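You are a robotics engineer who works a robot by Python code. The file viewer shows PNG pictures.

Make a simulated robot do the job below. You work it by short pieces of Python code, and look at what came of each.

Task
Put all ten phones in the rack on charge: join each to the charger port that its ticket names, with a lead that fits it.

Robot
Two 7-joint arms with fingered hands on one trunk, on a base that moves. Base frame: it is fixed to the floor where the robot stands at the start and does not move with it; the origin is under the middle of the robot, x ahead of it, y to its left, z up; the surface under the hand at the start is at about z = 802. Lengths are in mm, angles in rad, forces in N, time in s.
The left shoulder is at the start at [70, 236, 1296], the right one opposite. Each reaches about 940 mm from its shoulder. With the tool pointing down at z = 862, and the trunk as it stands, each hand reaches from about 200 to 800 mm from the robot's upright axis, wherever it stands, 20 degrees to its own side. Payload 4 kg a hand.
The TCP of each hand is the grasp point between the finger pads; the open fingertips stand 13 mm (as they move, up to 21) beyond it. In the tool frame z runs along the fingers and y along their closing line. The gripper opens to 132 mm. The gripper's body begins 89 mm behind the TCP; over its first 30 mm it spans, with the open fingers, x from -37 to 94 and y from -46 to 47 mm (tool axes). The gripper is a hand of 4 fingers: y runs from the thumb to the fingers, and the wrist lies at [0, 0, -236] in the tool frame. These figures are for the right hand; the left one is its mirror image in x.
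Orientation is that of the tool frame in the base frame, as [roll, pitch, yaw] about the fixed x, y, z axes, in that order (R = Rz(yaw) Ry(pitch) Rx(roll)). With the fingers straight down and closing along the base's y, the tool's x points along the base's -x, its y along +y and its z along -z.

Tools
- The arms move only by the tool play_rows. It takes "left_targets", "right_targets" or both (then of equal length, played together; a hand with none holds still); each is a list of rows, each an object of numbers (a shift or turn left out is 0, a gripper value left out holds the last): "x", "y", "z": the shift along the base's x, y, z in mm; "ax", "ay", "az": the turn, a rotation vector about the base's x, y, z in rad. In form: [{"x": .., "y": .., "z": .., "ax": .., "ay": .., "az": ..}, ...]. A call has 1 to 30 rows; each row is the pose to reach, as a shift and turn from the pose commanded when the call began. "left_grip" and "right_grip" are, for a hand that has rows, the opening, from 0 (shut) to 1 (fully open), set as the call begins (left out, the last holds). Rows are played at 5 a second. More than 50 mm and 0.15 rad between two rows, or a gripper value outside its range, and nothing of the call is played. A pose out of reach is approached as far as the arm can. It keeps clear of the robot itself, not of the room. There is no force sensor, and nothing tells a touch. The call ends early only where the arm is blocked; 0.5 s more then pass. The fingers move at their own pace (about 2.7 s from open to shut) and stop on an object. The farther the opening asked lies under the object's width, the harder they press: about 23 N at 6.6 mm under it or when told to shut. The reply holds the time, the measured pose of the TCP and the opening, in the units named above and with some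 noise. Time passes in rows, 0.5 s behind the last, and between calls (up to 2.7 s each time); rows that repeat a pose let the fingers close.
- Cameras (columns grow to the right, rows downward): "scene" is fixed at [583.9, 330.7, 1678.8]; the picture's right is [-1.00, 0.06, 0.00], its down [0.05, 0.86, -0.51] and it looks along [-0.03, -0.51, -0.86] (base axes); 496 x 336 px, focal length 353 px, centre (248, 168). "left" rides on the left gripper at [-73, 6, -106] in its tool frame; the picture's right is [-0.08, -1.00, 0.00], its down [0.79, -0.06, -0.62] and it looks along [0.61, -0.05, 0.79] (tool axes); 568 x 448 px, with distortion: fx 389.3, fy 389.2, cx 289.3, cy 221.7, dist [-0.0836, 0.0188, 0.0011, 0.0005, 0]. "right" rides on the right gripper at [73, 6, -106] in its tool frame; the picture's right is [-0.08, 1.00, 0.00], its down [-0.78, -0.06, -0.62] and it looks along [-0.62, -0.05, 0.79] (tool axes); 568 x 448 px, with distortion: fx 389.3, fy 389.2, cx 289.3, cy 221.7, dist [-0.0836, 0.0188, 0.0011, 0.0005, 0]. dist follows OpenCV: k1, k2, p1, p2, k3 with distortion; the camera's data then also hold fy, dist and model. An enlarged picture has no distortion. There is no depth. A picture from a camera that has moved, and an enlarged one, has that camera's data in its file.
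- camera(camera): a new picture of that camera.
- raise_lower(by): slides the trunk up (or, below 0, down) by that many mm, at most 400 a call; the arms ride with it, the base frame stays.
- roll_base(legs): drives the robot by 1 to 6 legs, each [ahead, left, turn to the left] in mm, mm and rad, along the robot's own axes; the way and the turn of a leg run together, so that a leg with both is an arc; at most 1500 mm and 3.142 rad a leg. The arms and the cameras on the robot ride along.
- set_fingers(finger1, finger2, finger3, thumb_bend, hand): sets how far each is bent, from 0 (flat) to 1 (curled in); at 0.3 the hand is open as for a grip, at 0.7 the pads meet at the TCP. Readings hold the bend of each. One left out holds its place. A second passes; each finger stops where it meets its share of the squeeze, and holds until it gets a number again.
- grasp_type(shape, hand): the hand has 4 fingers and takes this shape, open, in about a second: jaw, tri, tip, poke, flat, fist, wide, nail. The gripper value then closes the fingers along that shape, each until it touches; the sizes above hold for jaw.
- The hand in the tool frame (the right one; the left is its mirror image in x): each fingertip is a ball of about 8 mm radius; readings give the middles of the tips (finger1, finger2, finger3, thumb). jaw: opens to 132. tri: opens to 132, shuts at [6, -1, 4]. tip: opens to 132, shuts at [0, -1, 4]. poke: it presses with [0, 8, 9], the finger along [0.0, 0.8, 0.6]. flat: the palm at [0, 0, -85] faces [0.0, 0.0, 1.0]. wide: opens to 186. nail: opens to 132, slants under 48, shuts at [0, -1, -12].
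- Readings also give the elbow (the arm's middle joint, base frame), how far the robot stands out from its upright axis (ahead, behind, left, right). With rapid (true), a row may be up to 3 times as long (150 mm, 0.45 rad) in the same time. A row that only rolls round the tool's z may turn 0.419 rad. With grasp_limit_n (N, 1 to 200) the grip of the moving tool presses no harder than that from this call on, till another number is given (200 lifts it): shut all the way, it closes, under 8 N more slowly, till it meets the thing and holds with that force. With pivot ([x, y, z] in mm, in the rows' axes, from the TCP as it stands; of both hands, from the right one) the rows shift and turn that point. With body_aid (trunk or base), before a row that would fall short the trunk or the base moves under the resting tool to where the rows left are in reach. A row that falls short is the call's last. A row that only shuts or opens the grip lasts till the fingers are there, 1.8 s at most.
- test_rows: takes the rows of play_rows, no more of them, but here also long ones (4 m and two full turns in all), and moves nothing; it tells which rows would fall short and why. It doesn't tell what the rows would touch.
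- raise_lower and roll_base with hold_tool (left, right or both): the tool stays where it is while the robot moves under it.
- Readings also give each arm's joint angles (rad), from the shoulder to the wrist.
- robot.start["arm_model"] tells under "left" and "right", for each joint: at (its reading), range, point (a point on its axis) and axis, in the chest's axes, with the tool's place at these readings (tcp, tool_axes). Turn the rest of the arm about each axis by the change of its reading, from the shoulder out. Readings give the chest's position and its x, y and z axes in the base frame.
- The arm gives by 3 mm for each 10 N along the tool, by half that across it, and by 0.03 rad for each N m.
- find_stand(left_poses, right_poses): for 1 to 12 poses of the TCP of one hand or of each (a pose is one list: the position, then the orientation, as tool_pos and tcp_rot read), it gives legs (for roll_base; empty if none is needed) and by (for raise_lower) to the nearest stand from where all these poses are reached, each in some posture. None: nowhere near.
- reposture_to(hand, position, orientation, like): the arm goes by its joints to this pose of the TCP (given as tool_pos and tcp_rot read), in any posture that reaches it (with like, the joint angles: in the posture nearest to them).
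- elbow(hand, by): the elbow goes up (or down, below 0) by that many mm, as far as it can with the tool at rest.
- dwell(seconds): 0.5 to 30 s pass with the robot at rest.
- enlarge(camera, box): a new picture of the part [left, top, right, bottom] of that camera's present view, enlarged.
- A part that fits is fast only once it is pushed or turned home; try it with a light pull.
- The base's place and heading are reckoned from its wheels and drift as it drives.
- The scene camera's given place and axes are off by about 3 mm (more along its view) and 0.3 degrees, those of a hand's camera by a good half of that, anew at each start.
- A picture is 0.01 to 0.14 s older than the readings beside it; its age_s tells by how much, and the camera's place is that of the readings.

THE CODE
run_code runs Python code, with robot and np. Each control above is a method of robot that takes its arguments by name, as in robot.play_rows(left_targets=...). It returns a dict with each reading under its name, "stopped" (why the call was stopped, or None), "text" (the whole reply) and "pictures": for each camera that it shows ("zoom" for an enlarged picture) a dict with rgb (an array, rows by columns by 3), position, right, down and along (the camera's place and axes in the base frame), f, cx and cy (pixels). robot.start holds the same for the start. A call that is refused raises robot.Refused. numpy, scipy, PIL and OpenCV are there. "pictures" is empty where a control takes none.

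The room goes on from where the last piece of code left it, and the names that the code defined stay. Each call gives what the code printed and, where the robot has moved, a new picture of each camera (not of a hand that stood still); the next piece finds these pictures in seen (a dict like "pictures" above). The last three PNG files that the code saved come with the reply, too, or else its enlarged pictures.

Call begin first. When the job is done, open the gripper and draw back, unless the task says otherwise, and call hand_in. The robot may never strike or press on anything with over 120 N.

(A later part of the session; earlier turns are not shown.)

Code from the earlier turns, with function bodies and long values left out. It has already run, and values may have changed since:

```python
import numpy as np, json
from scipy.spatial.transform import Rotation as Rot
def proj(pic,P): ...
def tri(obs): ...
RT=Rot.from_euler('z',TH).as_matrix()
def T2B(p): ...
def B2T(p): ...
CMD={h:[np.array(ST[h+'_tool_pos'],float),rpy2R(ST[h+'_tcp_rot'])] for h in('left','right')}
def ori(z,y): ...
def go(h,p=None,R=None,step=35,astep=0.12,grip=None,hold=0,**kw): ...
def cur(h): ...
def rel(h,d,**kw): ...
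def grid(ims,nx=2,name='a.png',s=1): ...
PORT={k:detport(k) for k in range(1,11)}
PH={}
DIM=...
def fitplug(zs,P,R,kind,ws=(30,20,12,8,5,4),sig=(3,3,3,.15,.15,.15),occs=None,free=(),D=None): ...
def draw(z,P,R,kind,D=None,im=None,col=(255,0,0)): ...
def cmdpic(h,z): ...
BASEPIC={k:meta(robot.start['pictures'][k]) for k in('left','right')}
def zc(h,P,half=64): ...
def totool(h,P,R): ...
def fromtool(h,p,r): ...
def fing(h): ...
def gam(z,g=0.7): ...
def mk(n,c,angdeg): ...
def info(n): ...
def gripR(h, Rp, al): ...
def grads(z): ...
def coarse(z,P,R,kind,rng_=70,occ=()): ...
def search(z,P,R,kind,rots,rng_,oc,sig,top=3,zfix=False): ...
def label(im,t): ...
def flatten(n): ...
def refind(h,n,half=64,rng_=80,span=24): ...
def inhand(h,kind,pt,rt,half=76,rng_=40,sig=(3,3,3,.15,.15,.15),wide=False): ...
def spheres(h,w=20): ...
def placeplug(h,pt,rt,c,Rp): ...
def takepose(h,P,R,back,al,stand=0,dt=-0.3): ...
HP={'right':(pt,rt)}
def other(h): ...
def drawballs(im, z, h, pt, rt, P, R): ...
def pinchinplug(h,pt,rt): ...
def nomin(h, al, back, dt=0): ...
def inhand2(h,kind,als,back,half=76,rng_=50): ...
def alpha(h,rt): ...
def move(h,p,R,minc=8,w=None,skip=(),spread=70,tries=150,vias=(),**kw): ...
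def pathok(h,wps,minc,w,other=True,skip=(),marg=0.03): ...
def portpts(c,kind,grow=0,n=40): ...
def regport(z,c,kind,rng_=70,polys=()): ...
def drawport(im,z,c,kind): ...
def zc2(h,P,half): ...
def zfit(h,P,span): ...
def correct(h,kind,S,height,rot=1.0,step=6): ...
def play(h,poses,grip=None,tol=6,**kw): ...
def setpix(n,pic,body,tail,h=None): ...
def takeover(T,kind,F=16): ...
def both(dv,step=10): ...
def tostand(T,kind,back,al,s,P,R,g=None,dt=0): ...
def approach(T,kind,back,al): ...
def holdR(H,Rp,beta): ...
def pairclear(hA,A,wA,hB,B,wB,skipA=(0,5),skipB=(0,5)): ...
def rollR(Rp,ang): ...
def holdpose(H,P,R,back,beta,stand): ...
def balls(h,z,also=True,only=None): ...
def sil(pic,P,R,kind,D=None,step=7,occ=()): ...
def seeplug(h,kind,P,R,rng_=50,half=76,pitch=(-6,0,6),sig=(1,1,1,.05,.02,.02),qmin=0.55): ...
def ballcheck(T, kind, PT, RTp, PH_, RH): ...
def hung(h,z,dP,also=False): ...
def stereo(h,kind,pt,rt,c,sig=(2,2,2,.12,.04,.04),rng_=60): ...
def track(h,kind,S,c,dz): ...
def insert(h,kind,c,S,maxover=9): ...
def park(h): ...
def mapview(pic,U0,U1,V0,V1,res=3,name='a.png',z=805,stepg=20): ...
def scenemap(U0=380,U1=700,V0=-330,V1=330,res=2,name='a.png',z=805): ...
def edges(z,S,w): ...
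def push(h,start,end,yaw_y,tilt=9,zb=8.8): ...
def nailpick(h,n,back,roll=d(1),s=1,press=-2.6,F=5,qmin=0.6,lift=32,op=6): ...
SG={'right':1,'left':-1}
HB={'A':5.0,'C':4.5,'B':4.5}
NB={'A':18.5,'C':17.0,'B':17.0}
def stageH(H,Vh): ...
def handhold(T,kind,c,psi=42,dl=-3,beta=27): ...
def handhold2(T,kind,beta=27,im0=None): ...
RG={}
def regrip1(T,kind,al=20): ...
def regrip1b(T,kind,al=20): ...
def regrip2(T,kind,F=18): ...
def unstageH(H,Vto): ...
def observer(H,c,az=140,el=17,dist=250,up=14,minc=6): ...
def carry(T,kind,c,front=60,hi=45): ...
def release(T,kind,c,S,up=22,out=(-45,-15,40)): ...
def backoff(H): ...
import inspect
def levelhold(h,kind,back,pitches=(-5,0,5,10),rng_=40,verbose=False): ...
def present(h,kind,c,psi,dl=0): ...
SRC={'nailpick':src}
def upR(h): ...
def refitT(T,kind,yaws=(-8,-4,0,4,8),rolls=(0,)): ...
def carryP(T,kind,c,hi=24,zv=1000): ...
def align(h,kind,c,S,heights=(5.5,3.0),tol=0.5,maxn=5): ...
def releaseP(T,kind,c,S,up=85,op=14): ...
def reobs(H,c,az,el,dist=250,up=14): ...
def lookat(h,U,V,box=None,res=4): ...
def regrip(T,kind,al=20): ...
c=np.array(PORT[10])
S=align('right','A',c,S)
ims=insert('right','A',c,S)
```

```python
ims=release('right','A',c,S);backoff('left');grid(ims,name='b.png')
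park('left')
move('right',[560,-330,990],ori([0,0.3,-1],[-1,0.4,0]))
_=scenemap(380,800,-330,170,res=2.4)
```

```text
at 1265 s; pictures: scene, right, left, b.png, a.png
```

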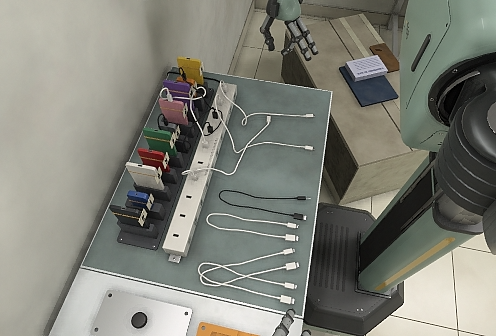

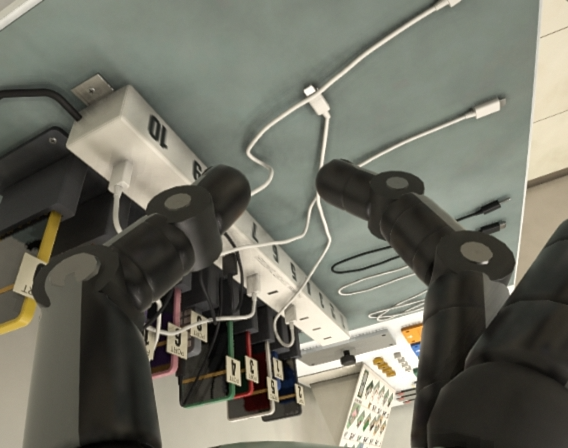

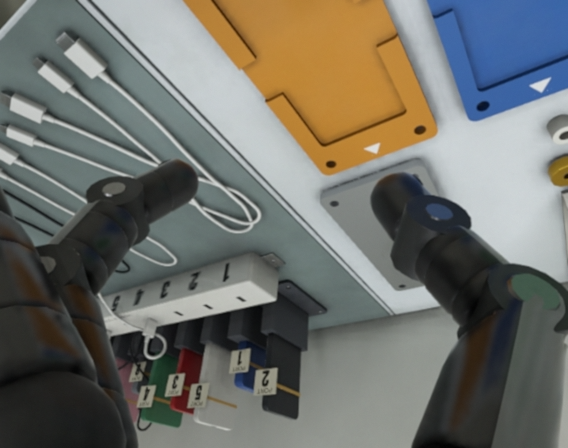

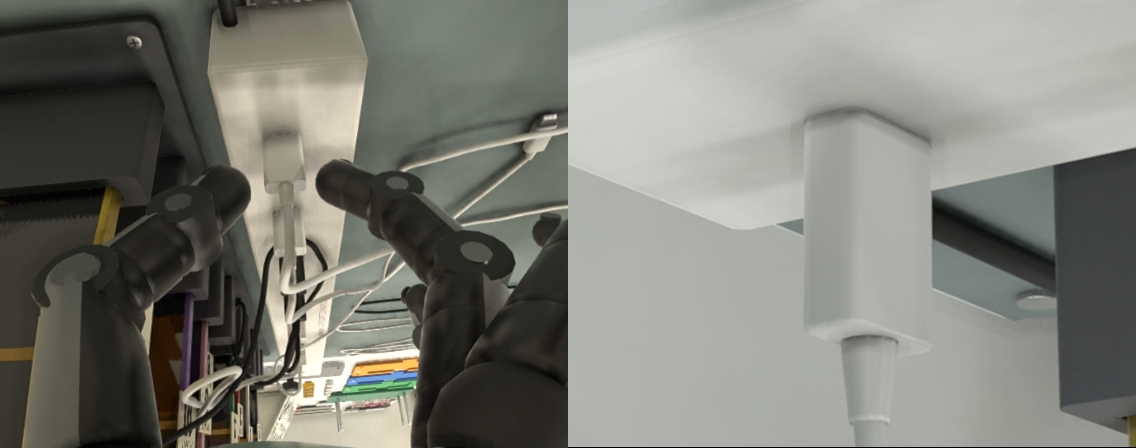

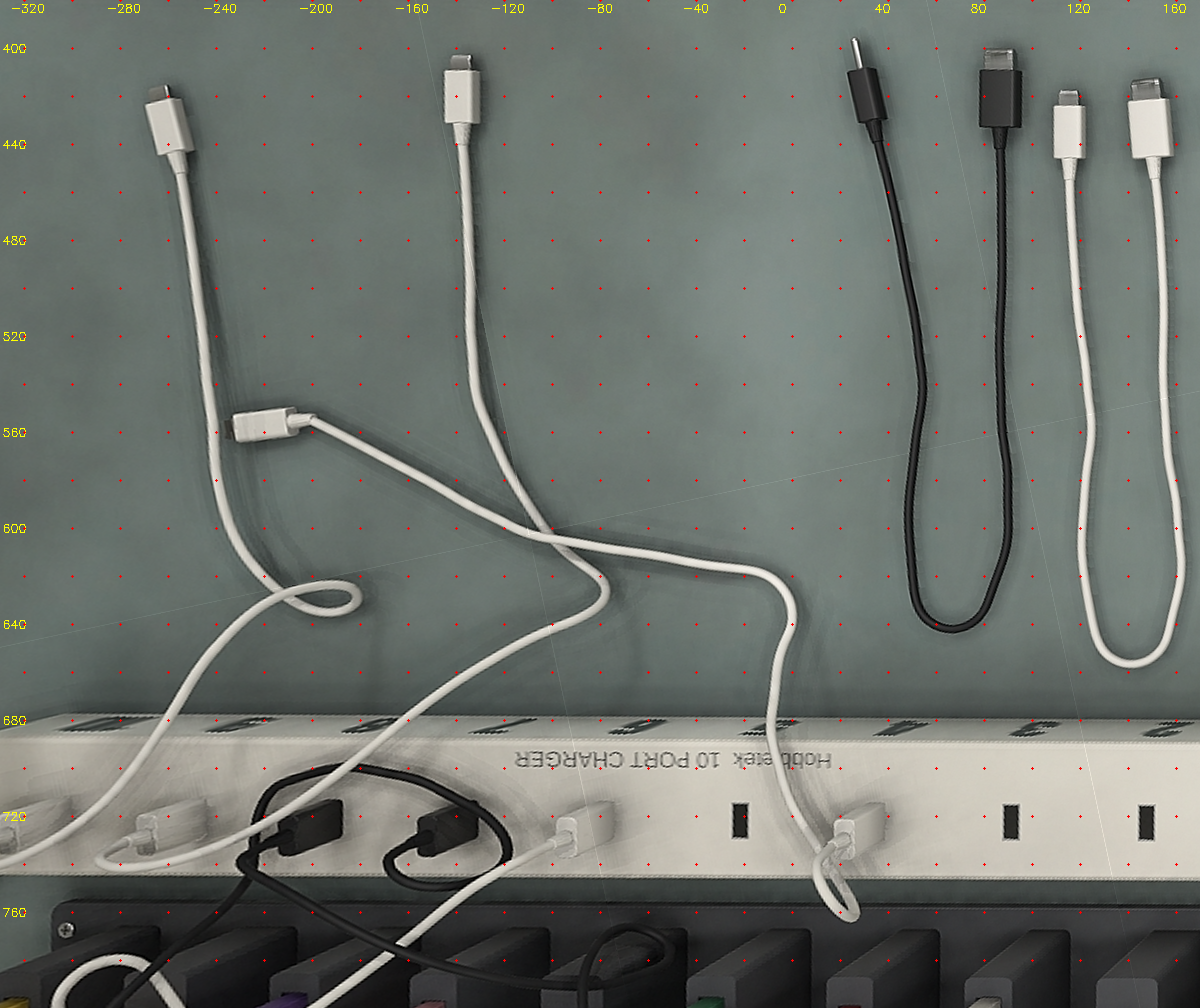

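```python
mk('3C',(431,-260),190)
grid(nailpick('right','3C',NB['C']),name='b.png')
grid(handhold('right','C',[530,-150,945]))
```

```text
3C c=[ 433.556 -259.204  804.752] ang=194.3 q 0.87
3C c=[ 435.331 -258.21   805.173] ang=194.6 q 0.89
press [-0.41  -2.807  0.388]
f[0.1, 11.1, -12.0] t[0.1, -14.9, -12.4] s[-22.6, 95.4, -5.7] w8.7 b[0.08, 0.73, 0.08, 0.9]
f[0.1, 11.1, -12.0] t[0.1, -14.9, -12.4] s[-22.9, 89.7, -2.0] w8.6 b[0.14, 0.73, 0.13, 0.9]
level [16.992 -0.804 -4.661] a [ 1.     0.002 -0.   ] w [ 0.002 -0.997  0.075] q [0.81 0.78 0.77]
[array([-12.458,   6.427, -16.864]), array([ 13.439,   8.776, -16.921])]
level [17.751 -0.891 -3.064] a [ 0.999 -0.006  0.053] w [-0.01  -0.998  0.068] q [0.62 0.62 0.66]
see left shift(w,t,a) [-0.066 -0.915 -0.443] turn [ 1.4 -0.1 -0.2] depth 0.2 q 0.33 pinch [-10.115   1.901  15.579]
Traceback (most recent call last):
  File "code161", line 3, in <module>
    grid(handhold('right','C',[530,-150,945]))
         ~~~~~~~~^^^^^^^^^^^^^^^^^^^^^^^^^^^^
  File "code94", line 10, in handhold
    return handhold2(T,kind,beta,im0)
  File "code94", line 15, in handhold2
    P,R,im1=seeplug(H,kind,P,R,rng_=60,pitch=(-10,-5,0,5,10),qmin=0.5)
            ~~~~~~~^^^^^^^^^^^^^^^^^^^^^^^^^^^^^^^^^^^^^^^^^^^^^^^^^^^
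  File "code78", line 6, in seeplug
    if q<qmin:grid([im],1);raise RuntimeError('poor fit')
                           ^^^^^^^^^^^^^^^^^^^^^^^^^^^^^^
RuntimeError: poor fit
at 1291 s; pictures: scene, right, left, b.png, a.png
```

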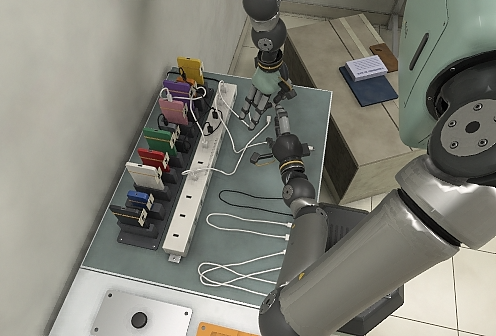

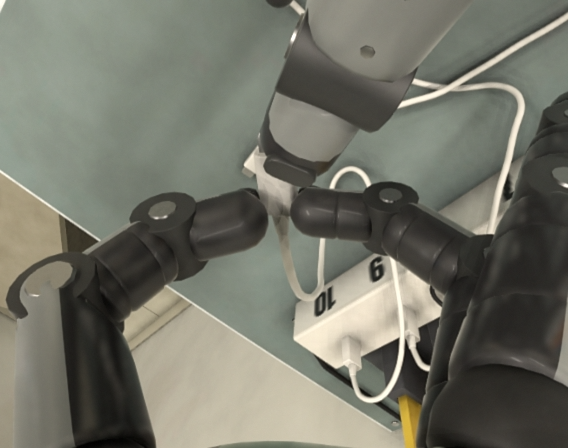

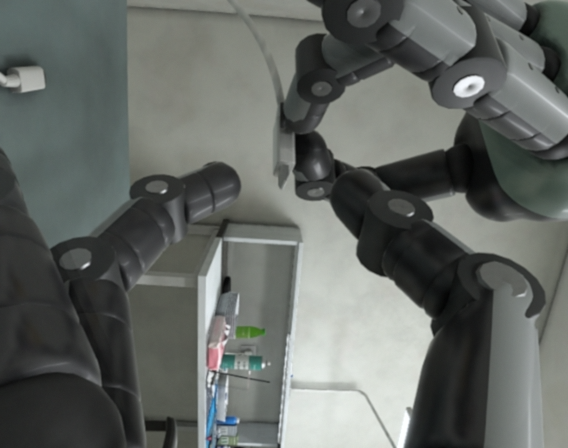

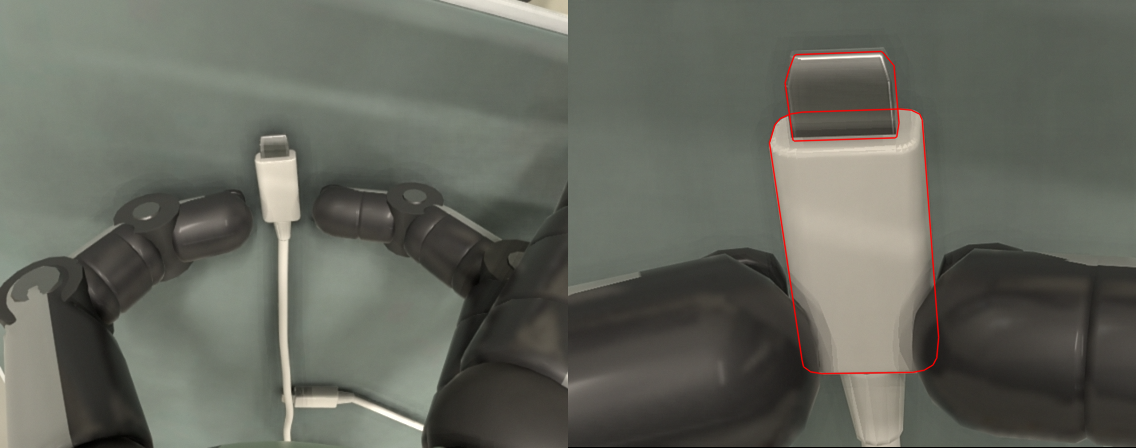

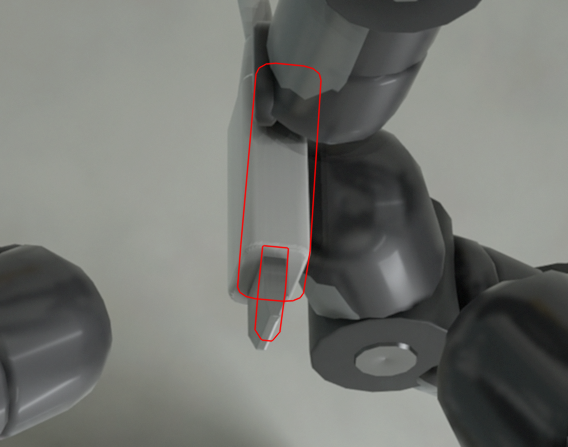

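```python
print(fing('right'))
P,R=fromtool('right',*HP['right']);z=zc('left',P+R@[0,0,-8],60);oc=balls('left',z);out=[]
for r in(-30,-20,-10,0,10,20,30):
    for p_ in(-5,0,5):
        P1,R1,q=search(z,P,R,'C',[(p_,0,r)],40,oc,(1,1,1,.05,.02,.1));out.append((q,P1,R1,p_,r))
out.sort(key=lambda o:-o[0])
for q,P1,R1,p_,r in out[:4]:print(p_,r,round(q,2),R.T@(P1-P),np.degrees(Rot.from_matrix(R.T@R1).as_rotvec()).round(1))
q,P1,R1,_,_=out[0]
zr=zc('right',P+R@[0,0,-12],70)
grid([gam(z),draw(z,P1,R1,'C',im=gam(z)),gam(zr),draw(zr,P1,R1,'C',im=gam(zr))])
```

```text
f[-0.3, 9.9, -11.3] t[0.0, -14.0, -12.8] s[-23.0, 86.1, -1.0] w6.0 b[0.14, 0.73, 0.16, 0.9]
0 -10 0.88 [ 0.308 -1.413  0.084] [-2.7 -0.1 -9.2]
-5 0 0.85 [ 0.326 -1.409  0.063] [-2.7 -0.4 -9.1]
-5 -10 0.8 [ 0.502 -1.396 -0.101] [-2.8 -0.2 -9.4]
-5 -20 0.64 [ 0.526 -0.817  0.45 ] [ -3.2   0.1 -17.8]
at 1291 s; pictures: a.png
```

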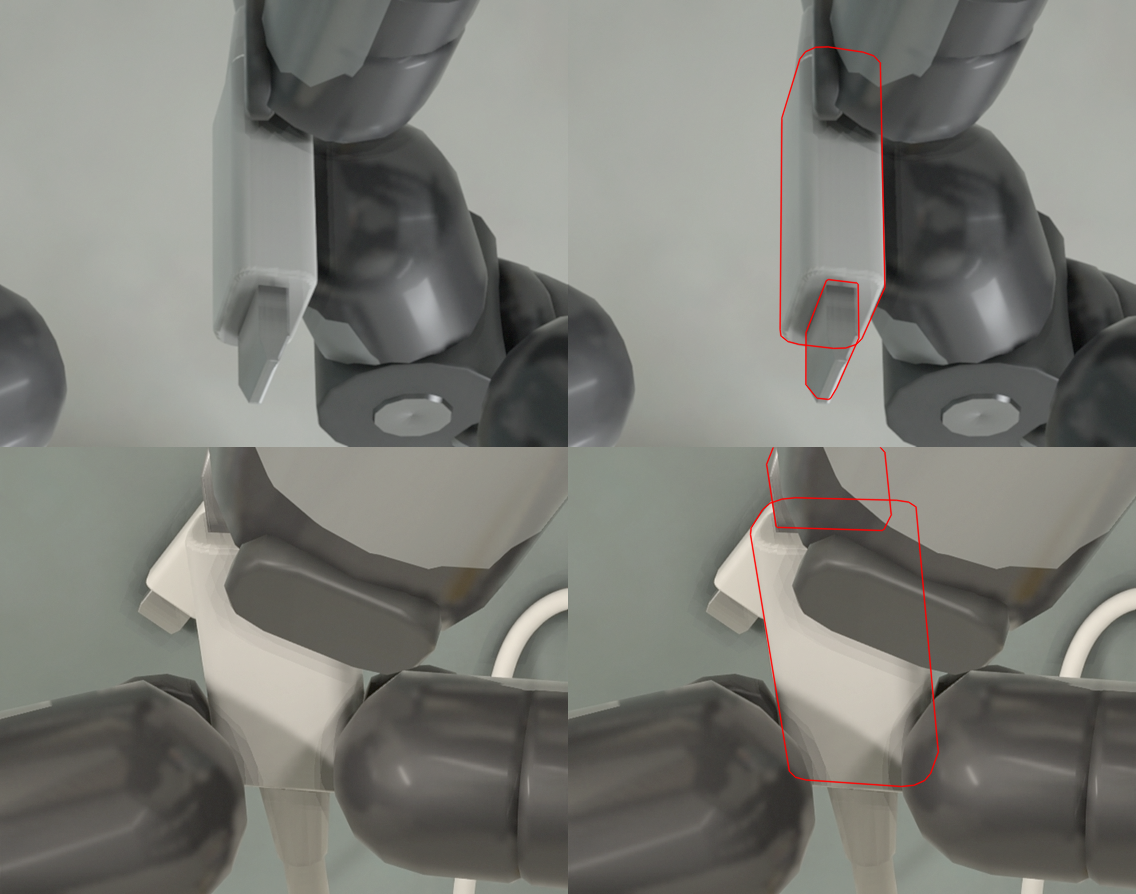

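```python
p,Rh=holdpose('left',P1,R1,HB['C']+0.5,27,0)
go('left',p,Rh,step=9,astep=0.07,hold=1,grip=(7+12)/132)
go('left',grip=0,hold=3,grasp_limit_n=15)
HP['left']=totool('left',P1,R1);print(fing('left'));print(fing('right'))
z=zc('left',P1+R1@[0,0,-8],84);grid([gam(z),draw(z,P1,R1,'C',im=gam(z))])
```

```text
f[0.1, 7.1, 3.9] t[0.4, -13.0, 2.4] s[22.6, 82.3, 1.8] w6.2 b[0.21, 0.71, 0.21, 0.67]
f[-0.3, 9.9, -11.3] t[0.0, -14.0, -12.8] s[-23.0, 86.1, -1.0] w6.1 b[0.14, 0.74, 0.16, 0.89]
at 1294 s; pictures: scene, left, a.png
```

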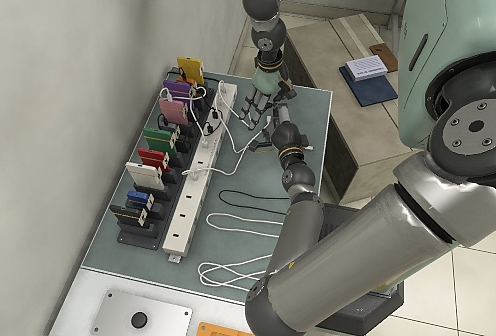

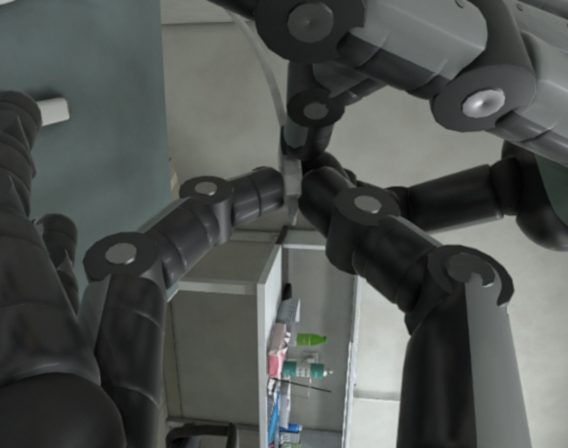

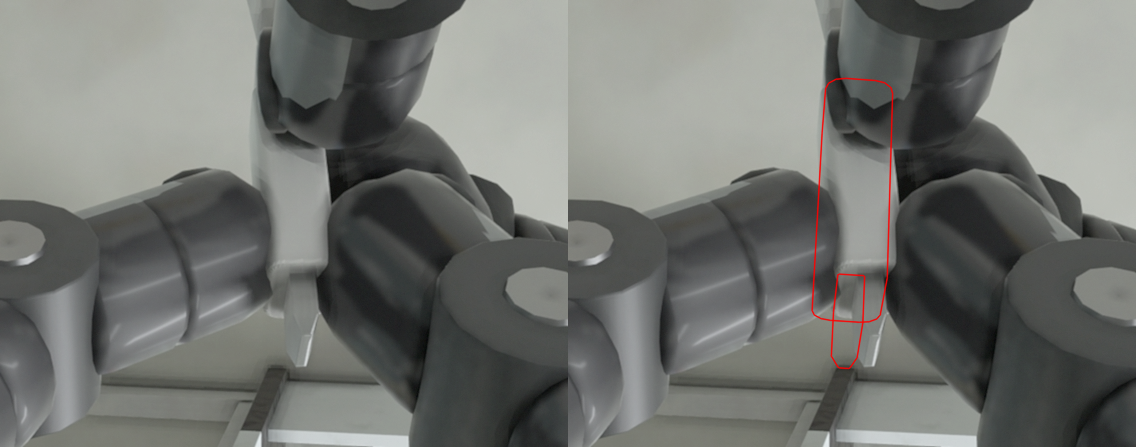

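```python
SRC['regrip1']=SRC['regrip1'].replace("[(0,0,0)],30,oc","[(0,0,0),(-5,0,0),(5,0,0)],30,oc");exec(SRC['regrip1'])
a=regrip1('right','C',al=20);grid(a+[RG['im']])
```

```text
H f[0.1, 7.1, 3.9] t[0.4, -13.0, 2.4] s[23.4, 78.1, 3.4] w5.9 b[0.26, 0.71, 0.26, 0.67]
H sees 0.76 [ 0.187  1.22  -0.131] [-2.1 -0.1  0.3]
T sees 0.91 [0.11  0.742 1.042] [ 0.  -1.4  0.1]
see right shift(w,t,a) [0.147 0.515 0.725] turn [0. 0. 0.] depth 0.1 q 0.84 pinch [ -0.289  -0.627 -15.515]
ballcheck (score,along ray,t) [[1.1, -0.4, -0.38], [0.34, 3.6, -3.24]]
  off [0.156 0.209 0.961]
at 1311 s; pictures: scene, right, a.png
```

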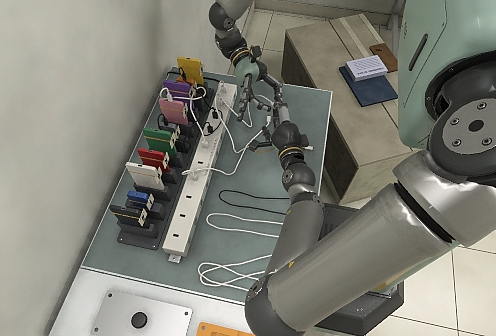

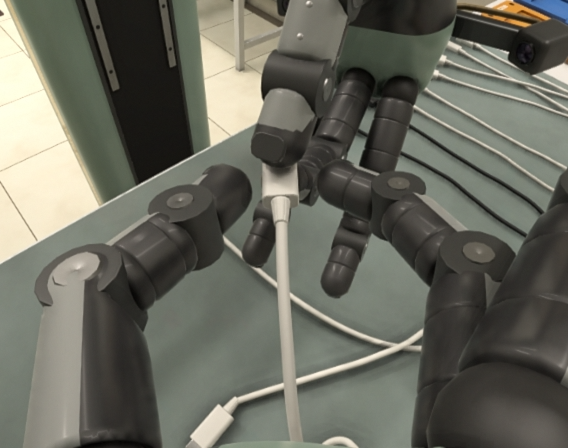

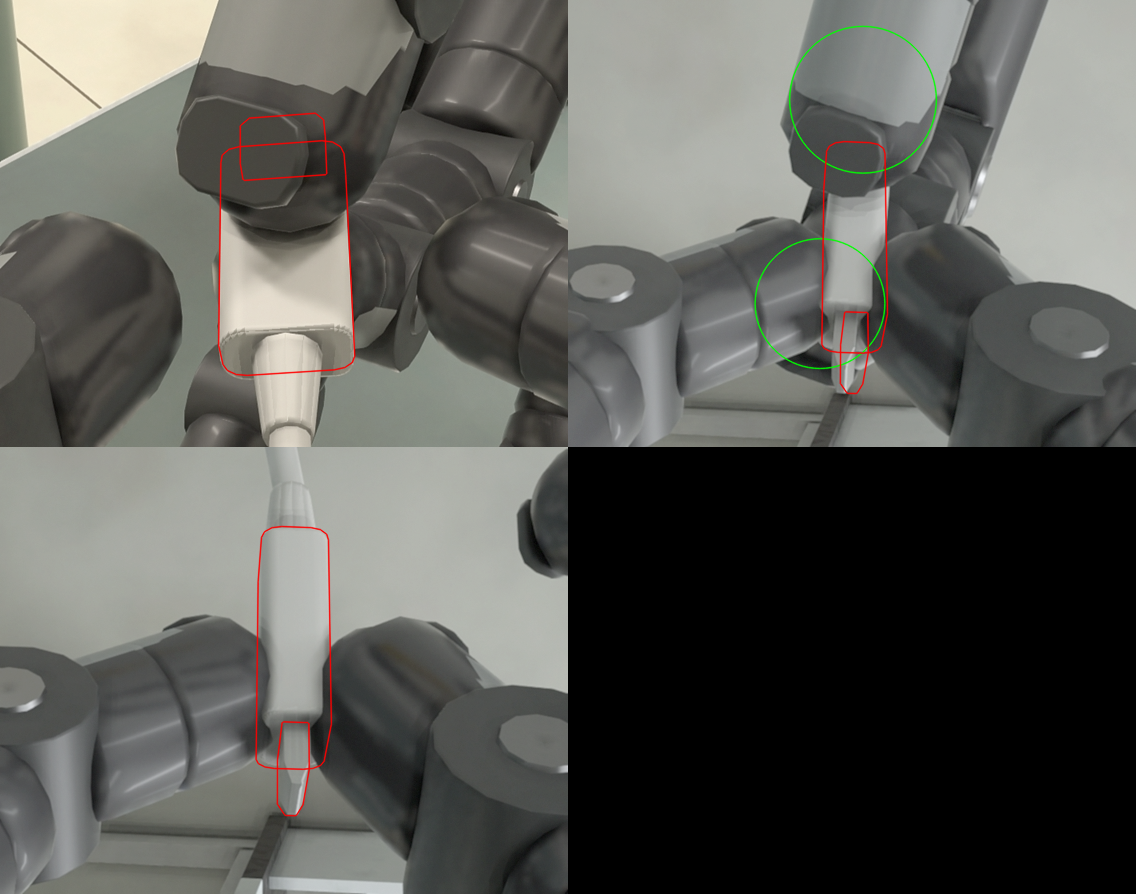

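```python
b=regrip2('right','C');grid(b+[refitT('right','C',yaws=(-4,0,4),rolls=(-8,0,8))],3,s=0.8)
```

```text
T f[-0.1, 10.9, 5.4] t[0.7, -12.5, 2.6] s[-23.0, 83.5, 1.6] w7.3 b[0.23, 0.69, 0.18, 0.67]
see left shift(w,t,a) [-0.547 -0.444 -0.809] turn [4.  0.1 0.4] depth -0.0 q 0.77 pinch [-12.741   1.546  22.372]
see right shift(w,t,a) [-0.36  -0.588 -0.867] turn [ 0.1  2.4 -0. ] depth -0.2 q 0.64 pinch [  1.144   0.631 -15.653]
alpha 15.884883433371296
refit [0.56 0.52 0.45 0.59 0.76 0.68 0.57 0.69 0.64] [-0.1  0.8  0.3] pinch [  1.289   0.581 -15.586] alpha 16.0
at 1317 s; pictures: scene, right, left, a.png
```

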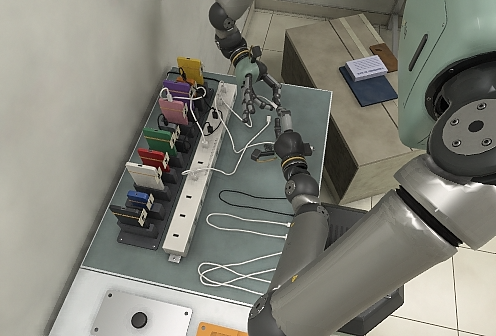

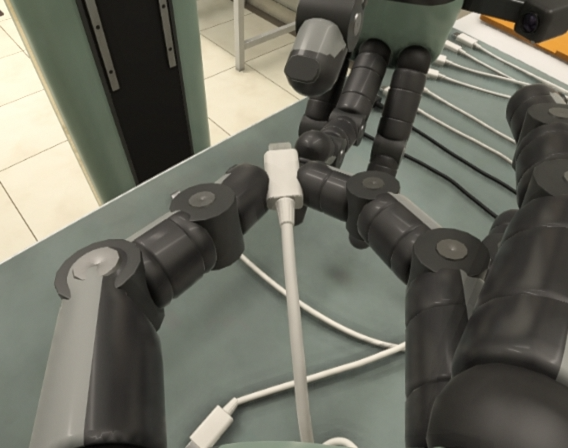

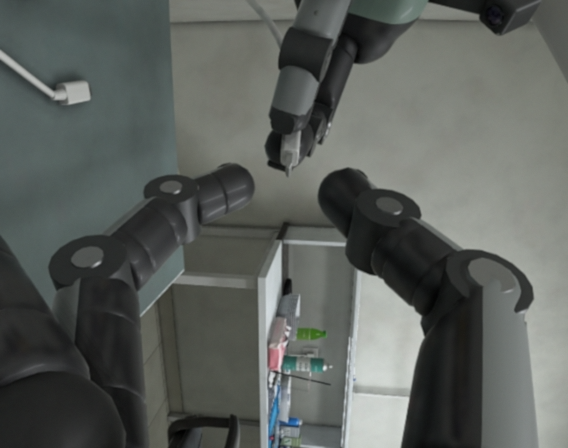

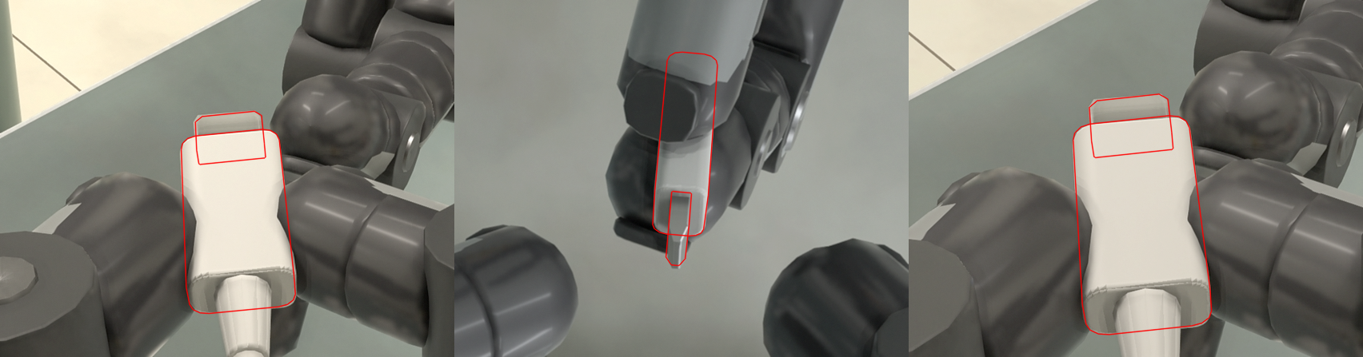

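```python
c=np.array(PH['purple'])
unstageH('left',c[1]);carryP('right','C',c,zv=1010);observer('left',c,az=145,el=18)
S=stereo('right','C',*HP['right'],c,rng_=50);grid(S['ims'])
```

```text
clear (np.float64(38.3), 'purple', 1)
tip-port [-0.666 -2.994 10.414] turn(U,V,Z) [1.6 0.7 1.2] q 0.81 [0.81 0.89 0.88 1.  ] [0.04, 0.04]
at 1338 s; pictures: scene, right, left, a.png
```

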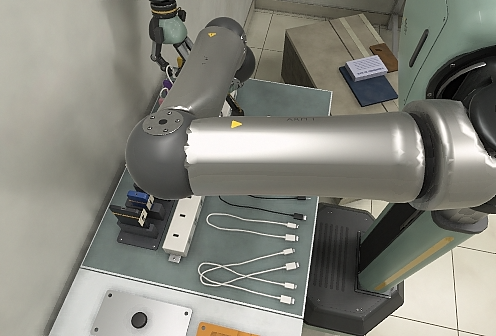

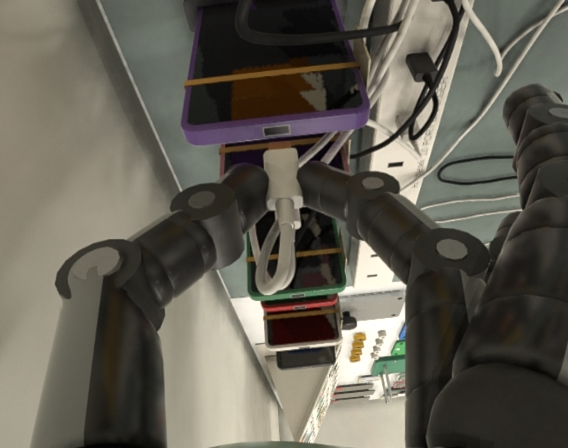

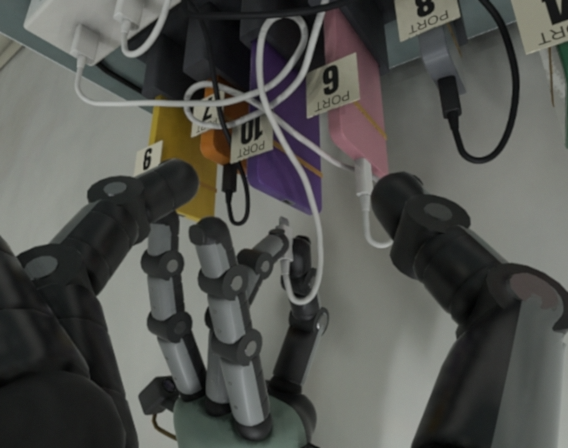

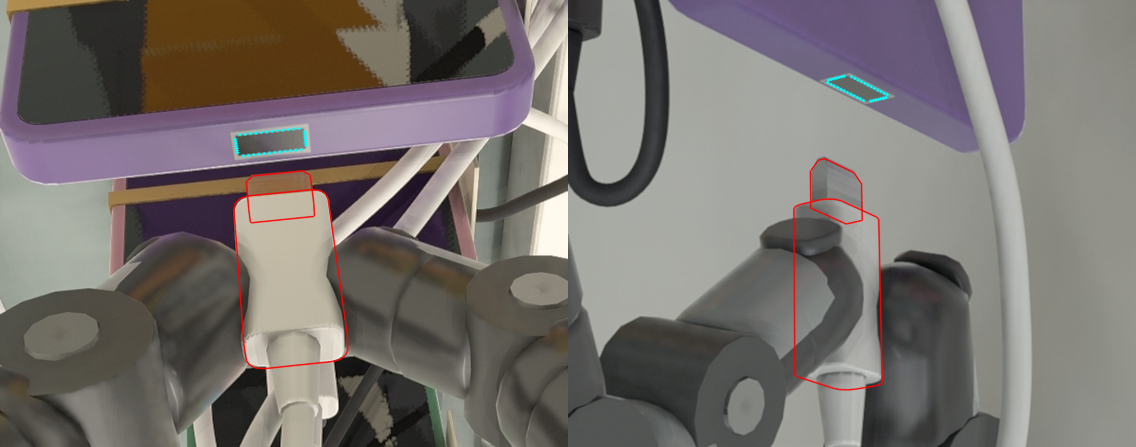

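```python
S=align('right','C',c,S,tol=0.45);ims=insert('right','C',c,S);grid(S['ims']+[ims[0],ims[-1]])
```

```text
tip-port [-0.118  0.109  5.879] turn(U,V,Z) [-0.3 -1.   0.8] q 0.83 [0.85 0.95 0.79 1.  ] [0.01, 0.01]
tip-port [ 0.953 -1.125  0.897] turn(U,V,Z) [-2.4 -0.5  0.8] q 0.28 [0.84 0.05 0.88 0.55] [1.45, 1.45]
Traceback (most recent call last):
  File "code167", line 1, in <module>
    S=align('right','C',c,S,tol=0.45);ims=insert('right','C',c,S);grid(S['ims']+[ims[0],ims[-1]])
  File "code140", line 3, in align
    if S['q']<0.45 or S['qs'][1]<0.35 or S['qs'][3]<0.35 or S['e']>0.8:grid(S['ims']);raise RuntimeError('stereo poor')
                                                                                      ^^^^^^^^^^^^^^^^^^^^^^^^^^^^^^^^^
RuntimeError: stereo poor
at 1339 s; pictures: scene, right, a.png
```

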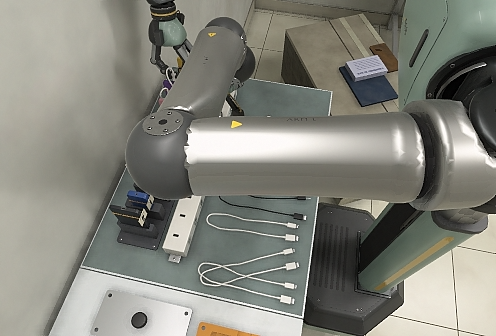

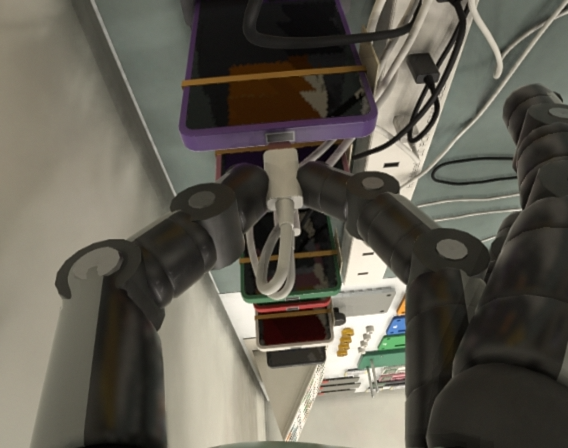

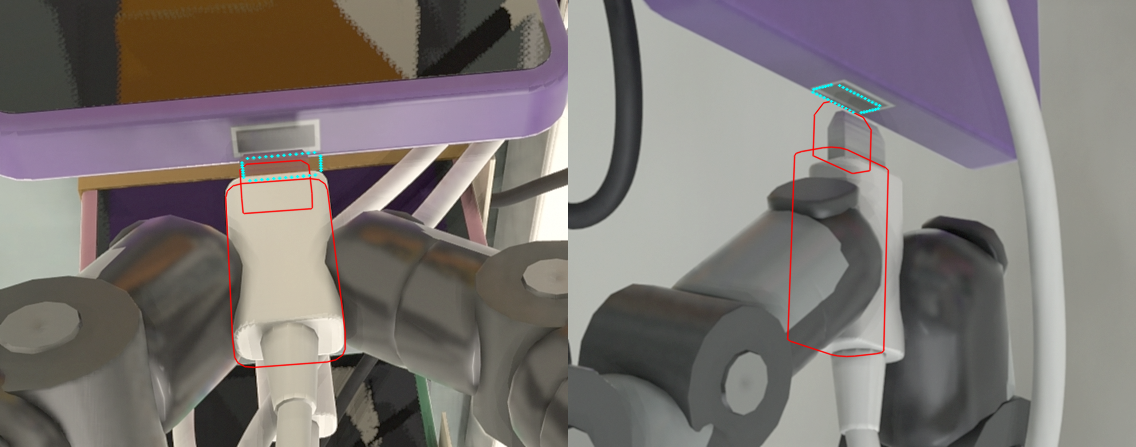

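```python
def stereo(h,kind,pt,rt,c,sig=(2,2,2,.12,.04,.04),rng_=60,prev=None):
    P,R=fromtool(h,pt,rt);top=P-R[:,2]*DIM[kind]['l'];mid=(top+T2B(c))/2;span=np.linalg.norm(top-T2B(c))+18
    zs=[];qs=[];Ps=[];dls=[]
    for i,hh in enumerate((h,other(h))):
        z=zfit(hh,mid,span)
        P1,_=coarse(z,P,R,kind,max(rng_,36) if hh!=h else 24,hung(h,z,0))
        P1,R1,q1=search(z,P1,R,kind,[(0,0,0)] if hh==h else [(a,0,0) for a in(-8,0,8)],10,hung(h,z,(P1-P)*(hh!=h)),(1,1,1,.04,.02,.02))
        if hh!=h:Ro=R1
        d0=prev[i] if prev is not None else np.zeros(3);zz=dict(z,position=z['position']+d0)
        z2,q,s,dl=regport(zz,c,kind,rng_+20 if prev is None else (11,6)[i],sil(z,P1,R1,kind)[1]);zs.append(z2);qs+=[q1,q];Ps.append((z2,*proj(z,P1)));dls.append(dl+d0)
    P1,e=tri(Ps)
    P1,R1,q,_=fitplug(zs,P1,Ro,kind,ws=(8,6,4),sig=sig,occs=[hung(h,z,P1-P) for z in zs])
    tip=B2T(P1+R1[:,2]*DIM[kind]['tl'])-c;rv=np.degrees(RT.T@Rot.from_matrix(upR(h)@R1.T).as_rotvec())
    print('tip-port',tip,'turn(U,V,Z)',rv.round(1),'q %.2f'%q,np.round(qs,2),e)
    ims=[drawport(draw(z,P1,R1,kind,im=gam(z)),z,c,kind) for z in zs]
    dl=zs[0]['position']-cmdpic(h,BASEPIC[h])['position'];pt,rt=totool(h,P1-dl,R1)
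    return dict(P=P1,R=R1,tip=tip,rv=rv,ims=ims,q=q,qs=qs,e=e[0],pt=pt,rt=rt,dl=dl,zs=zs,P0=P1-dl,dls=dls)
def goodS(S):return S['q']>=0.45 and S['qs'][1]>=0.35 and S['qs'][3]>=0.35 and S['e']<=0.6
def align(h,kind,c,S,heights=(5.5,3.0),tol=0.5,maxn=5):
    for i in range(maxn):
        if not goodS(S):grid(S['ims']);raise RuntimeError('stereo poor')
        SLAST[0]=S
        if i>=len(heights) and (np.abs(S['tip'][:2]).max()<tol or i==maxn-1):break
        correct(h,kind,S,heights[min(i,len(heights)-1)],rot=(1,0.6,0.3,0,0)[i]);S=stereo(h,kind,S['pt'],S['rt'],c,rng_=20,prev=S['dls'])
    return S
SLAST=[None]
prev=[S['zs'][0]['position']-cmdpic('right',BASEPIC['right'])['position'],S['zs'][1]['position']-cmdpic('left',BASEPIC['left'])['position']];print(prev)
rel('right',[0,0,2],step=2,hold=2)
S=stereo('right','C',*HP['right'],c,rng_=10);grid(S['ims']);print(S['dls'])
```

```text
[array([-5.511,  0.196,  8.695]), array([-1.05 ,  0.074, -2.279])]
tip-port [-0.211  0.108  4.938] turn(U,V,Z) [ 0.1  0.6 -0.5] q 0.74 [0.79 1.   0.76 1.  ] [0.04, 0.04]
[array([-0.959, -0.743, -1.387]), array([-1.115,  0.007, -2.244])]
at 1340 s; pictures: scene, a.png
```

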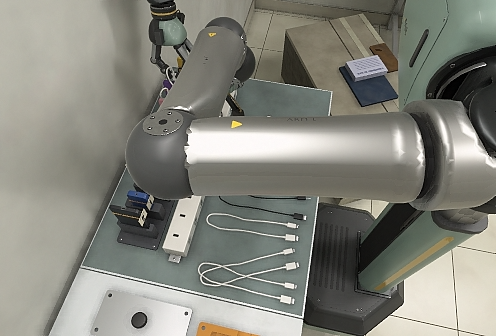

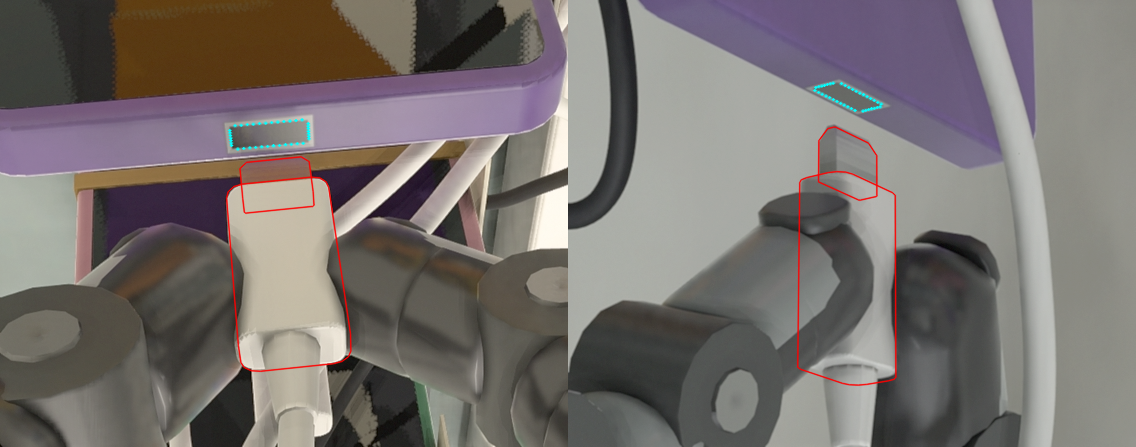

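```python
correct('right','C',S,2.6,rot=0);S=stereo('right','C',S['pt'],S['rt'],c,rng_=20,prev=S['dls'])
S=align('right','C',c,S,heights=(),tol=0.55) if not goodS(S) or np.abs(S['tip'][:2]).max()<0.55 else align('right','C',c,S,heights=(2.6,),tol=0.55)
ims=insert('right','C',c,S);grid(S['ims']+[ims[0],ims[-1]])
```

```text
tip-port [0.271 0.607 2.76 ] turn(U,V,Z) [0.2 0.5 0.4] q 0.78 [0.87 1.   0.75 0.89] [0.02, 0.02]
tip-port [0.643 0.803 2.081] turn(U,V,Z) [-0.1 -0.1  0.4] q 0.65 [0.89 0.71 0.8  0.55] [0.24, 0.24]
tip-port [-0.086 -1.01   2.619] turn(U,V,Z) [-0.2 -0.5  0.6] q 0.79 [0.86 0.68 0.79 0.95] [0.01, 0.01]
tip-port [0.236 0.68  2.084] turn(U,V,Z) [-0.3 -0.3  0.3] q 0.63 [0.87 0.68 0.8  0.55] [0.24, 0.24]
tip-port [-0.588 -1.145  3.487] turn(U,V,Z) [ 0.1 -0.4  0.1] q 0.76 [0.83 0.68 0.88 0.82] [0.03, 0.03]
gap [0.005 0.046 5.754] tilt [-0.1 -0.4] q 0.80 give [-0.992 -0.775 -0.099] 7.1
gap [-0.092 -0.312  5.02 ] tilt [-0.  -2.7] q 0.63 give [-1.624 -0.742  2.201] 7.2
gap [-0.046 -0.132  4.04 ] tilt [0.2 2.1] q 0.44 give [ 0.158 -0.59   2.901] 7.1
gap [-0.033 -0.118  1.098] tilt [0.1 0. ] q 0.54 give [ 0.148 -0.648  4.801] 7.1
gap [-0.001 -0.002  2.802] tilt [-0.  -1.7] q 0.55 give [-1.627  0.523  5.801] 7.3
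gap [ 0.045  0.156 -0.24 ] tilt [-0.1 -1.4] q 0.52 give [ 0.095 -0.074  6.001] 7.4
gap [0.067 0.215 0.47 ] tilt [-0.4 -3.7] q 0.42 give [0.234 0.488 7.601] 7.9
cmd gap -9.1 lat [ 0.    -0.822]
at 1349 s; pictures: scene, right, a.png
```

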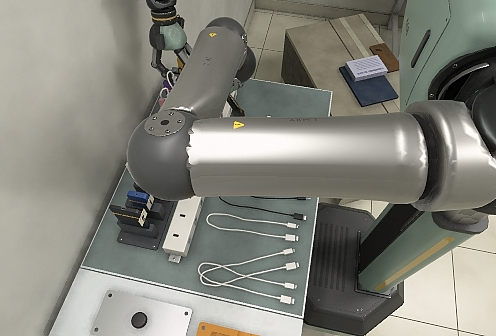

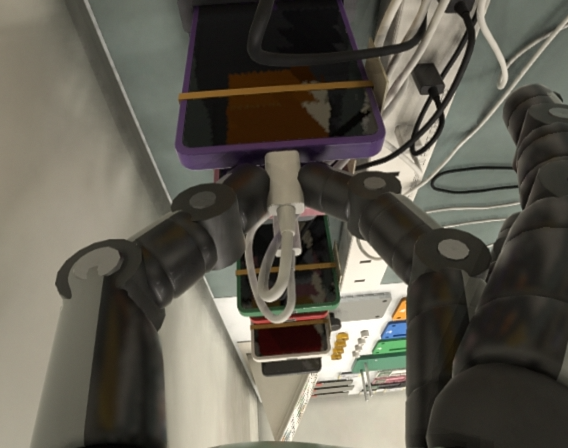

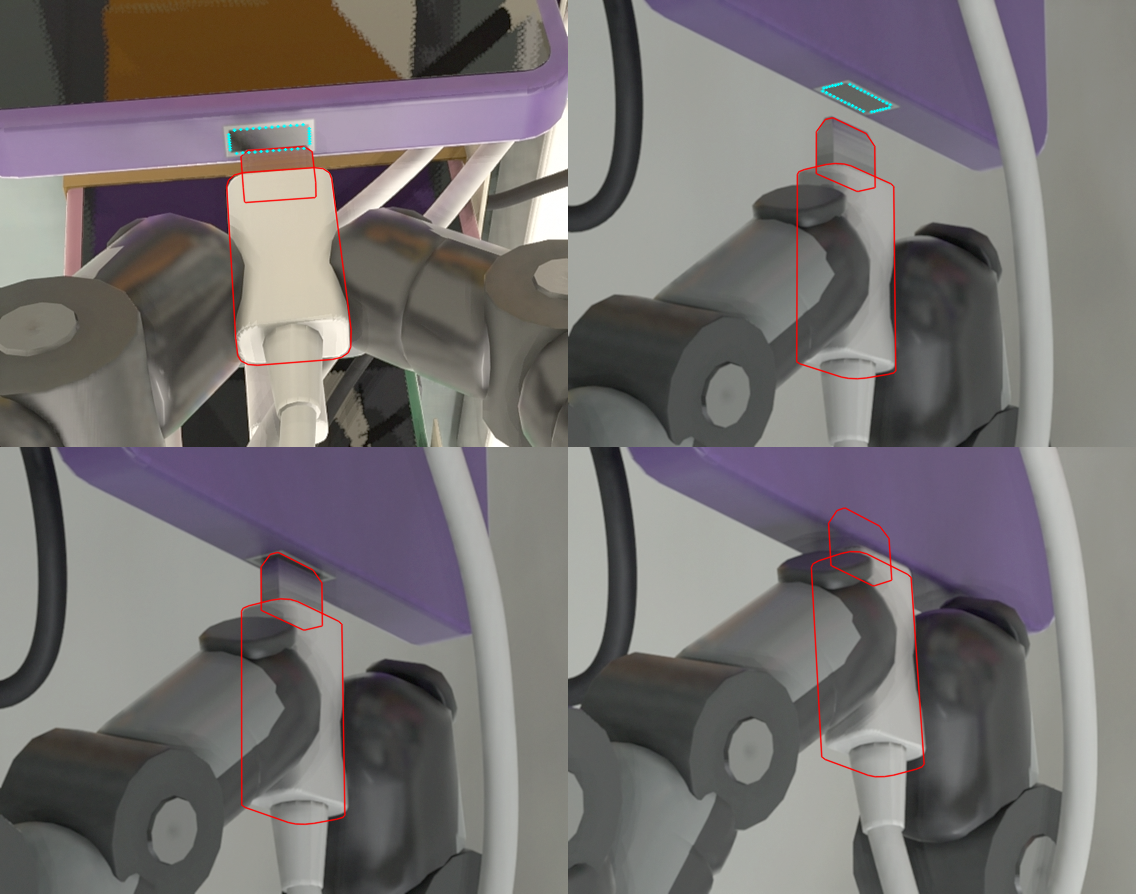

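```python
grid(releaseP('right','C',c,S))
```

```text
at 1356 s; pictures: scene, right, a.png
```

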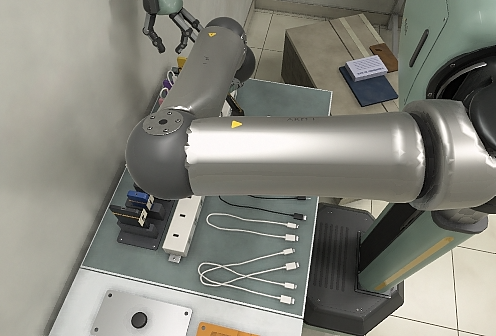

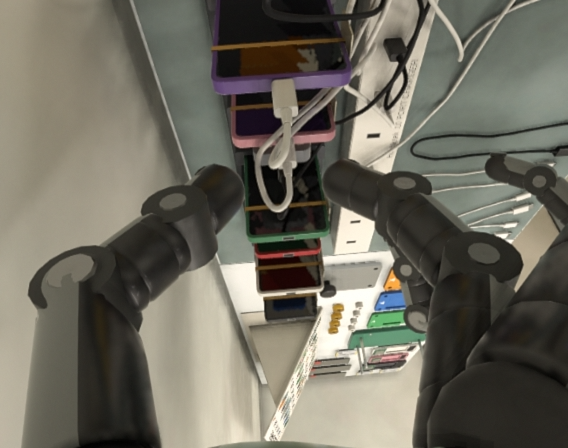

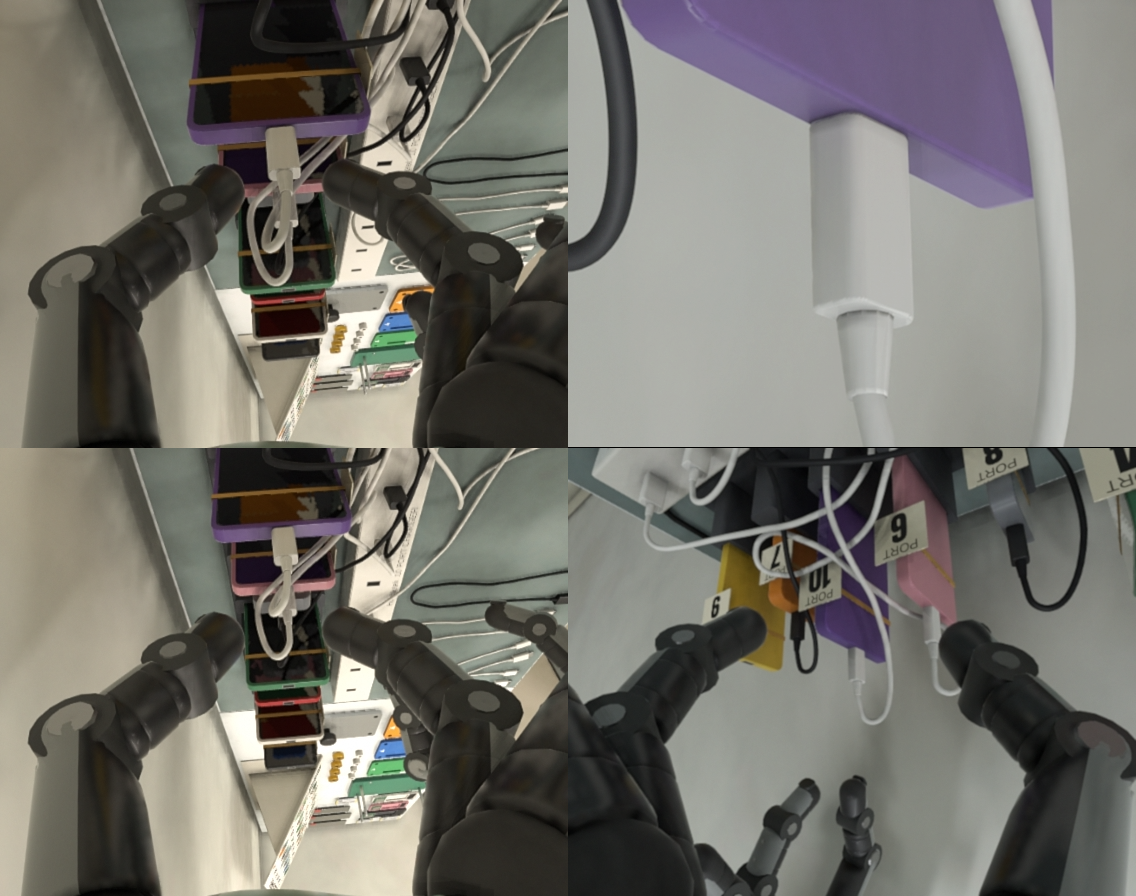

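```python
def correct(h,kind,S,height,rot=1.0,step=6,gain=1.0):
    P,R=fromtool(h,S['pt'],S['rt']);tip=P+R[:,2]*DIM[kind]['tl']
    rv=np.radians(S['rv'])*rot
    if kind=='B':rv[2]=0
    Q=Rot.from_rotvec(RT@rv).as_matrix();P0,R0=CMD[h]
    newP=tip+Q@(P0-tip)+T2B(np.array([0,0,height])-S['tip']*[gain,gain,1])
    go(h,B2T(newP),Q@R0,step=step,astep=0.04,hold=2)
def align(h,kind,c,S,heights=(5.5,3.2),tol=0.6,maxn=5):
    for i in range(maxn):
        if not goodS(S):grid(S['ims']);raise RuntimeError('stereo poor')
        SLAST[0]=S
        if i>=len(heights) and (np.abs(S['tip'][:2]).max()<tol or i==maxn-1):break
        correct(h,kind,S,heights[min(i,len(heights)-1)],rot=(1,0.5,0,0,0)[i],gain=(1,.8,.6,.5,.5)[i]);S=stereo(h,kind,S['pt'],S['rt'],c,rng_=20,prev=S['dls'])
    return S
SRC['insert']=inspect.getsource(insert).replace("correct(h,kind,S,-2.0,rot=0,step=1.5)","correct(h,kind,S,-2.0,rot=0,step=1.5,gain=0.7)");exec(SRC['insert'])
def home(T='right'):
    H=other(T);backoff(H);park(H)
    if cur(T)[0]>700:rel(T,[0,0,max(0,1065-cur(T)[2])],step=15);rel(T,[-170,0,0],step=25)
    s=SG[T];move(T,[560,-18-s*312,990],ori([0,s*0.3,-1],[-1,s*0.4,0]))
home();_=scenemap(380,800,-330,170,res=2.4)
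```

```text
at 1368 s; pictures: scene, right, left, a.png
```

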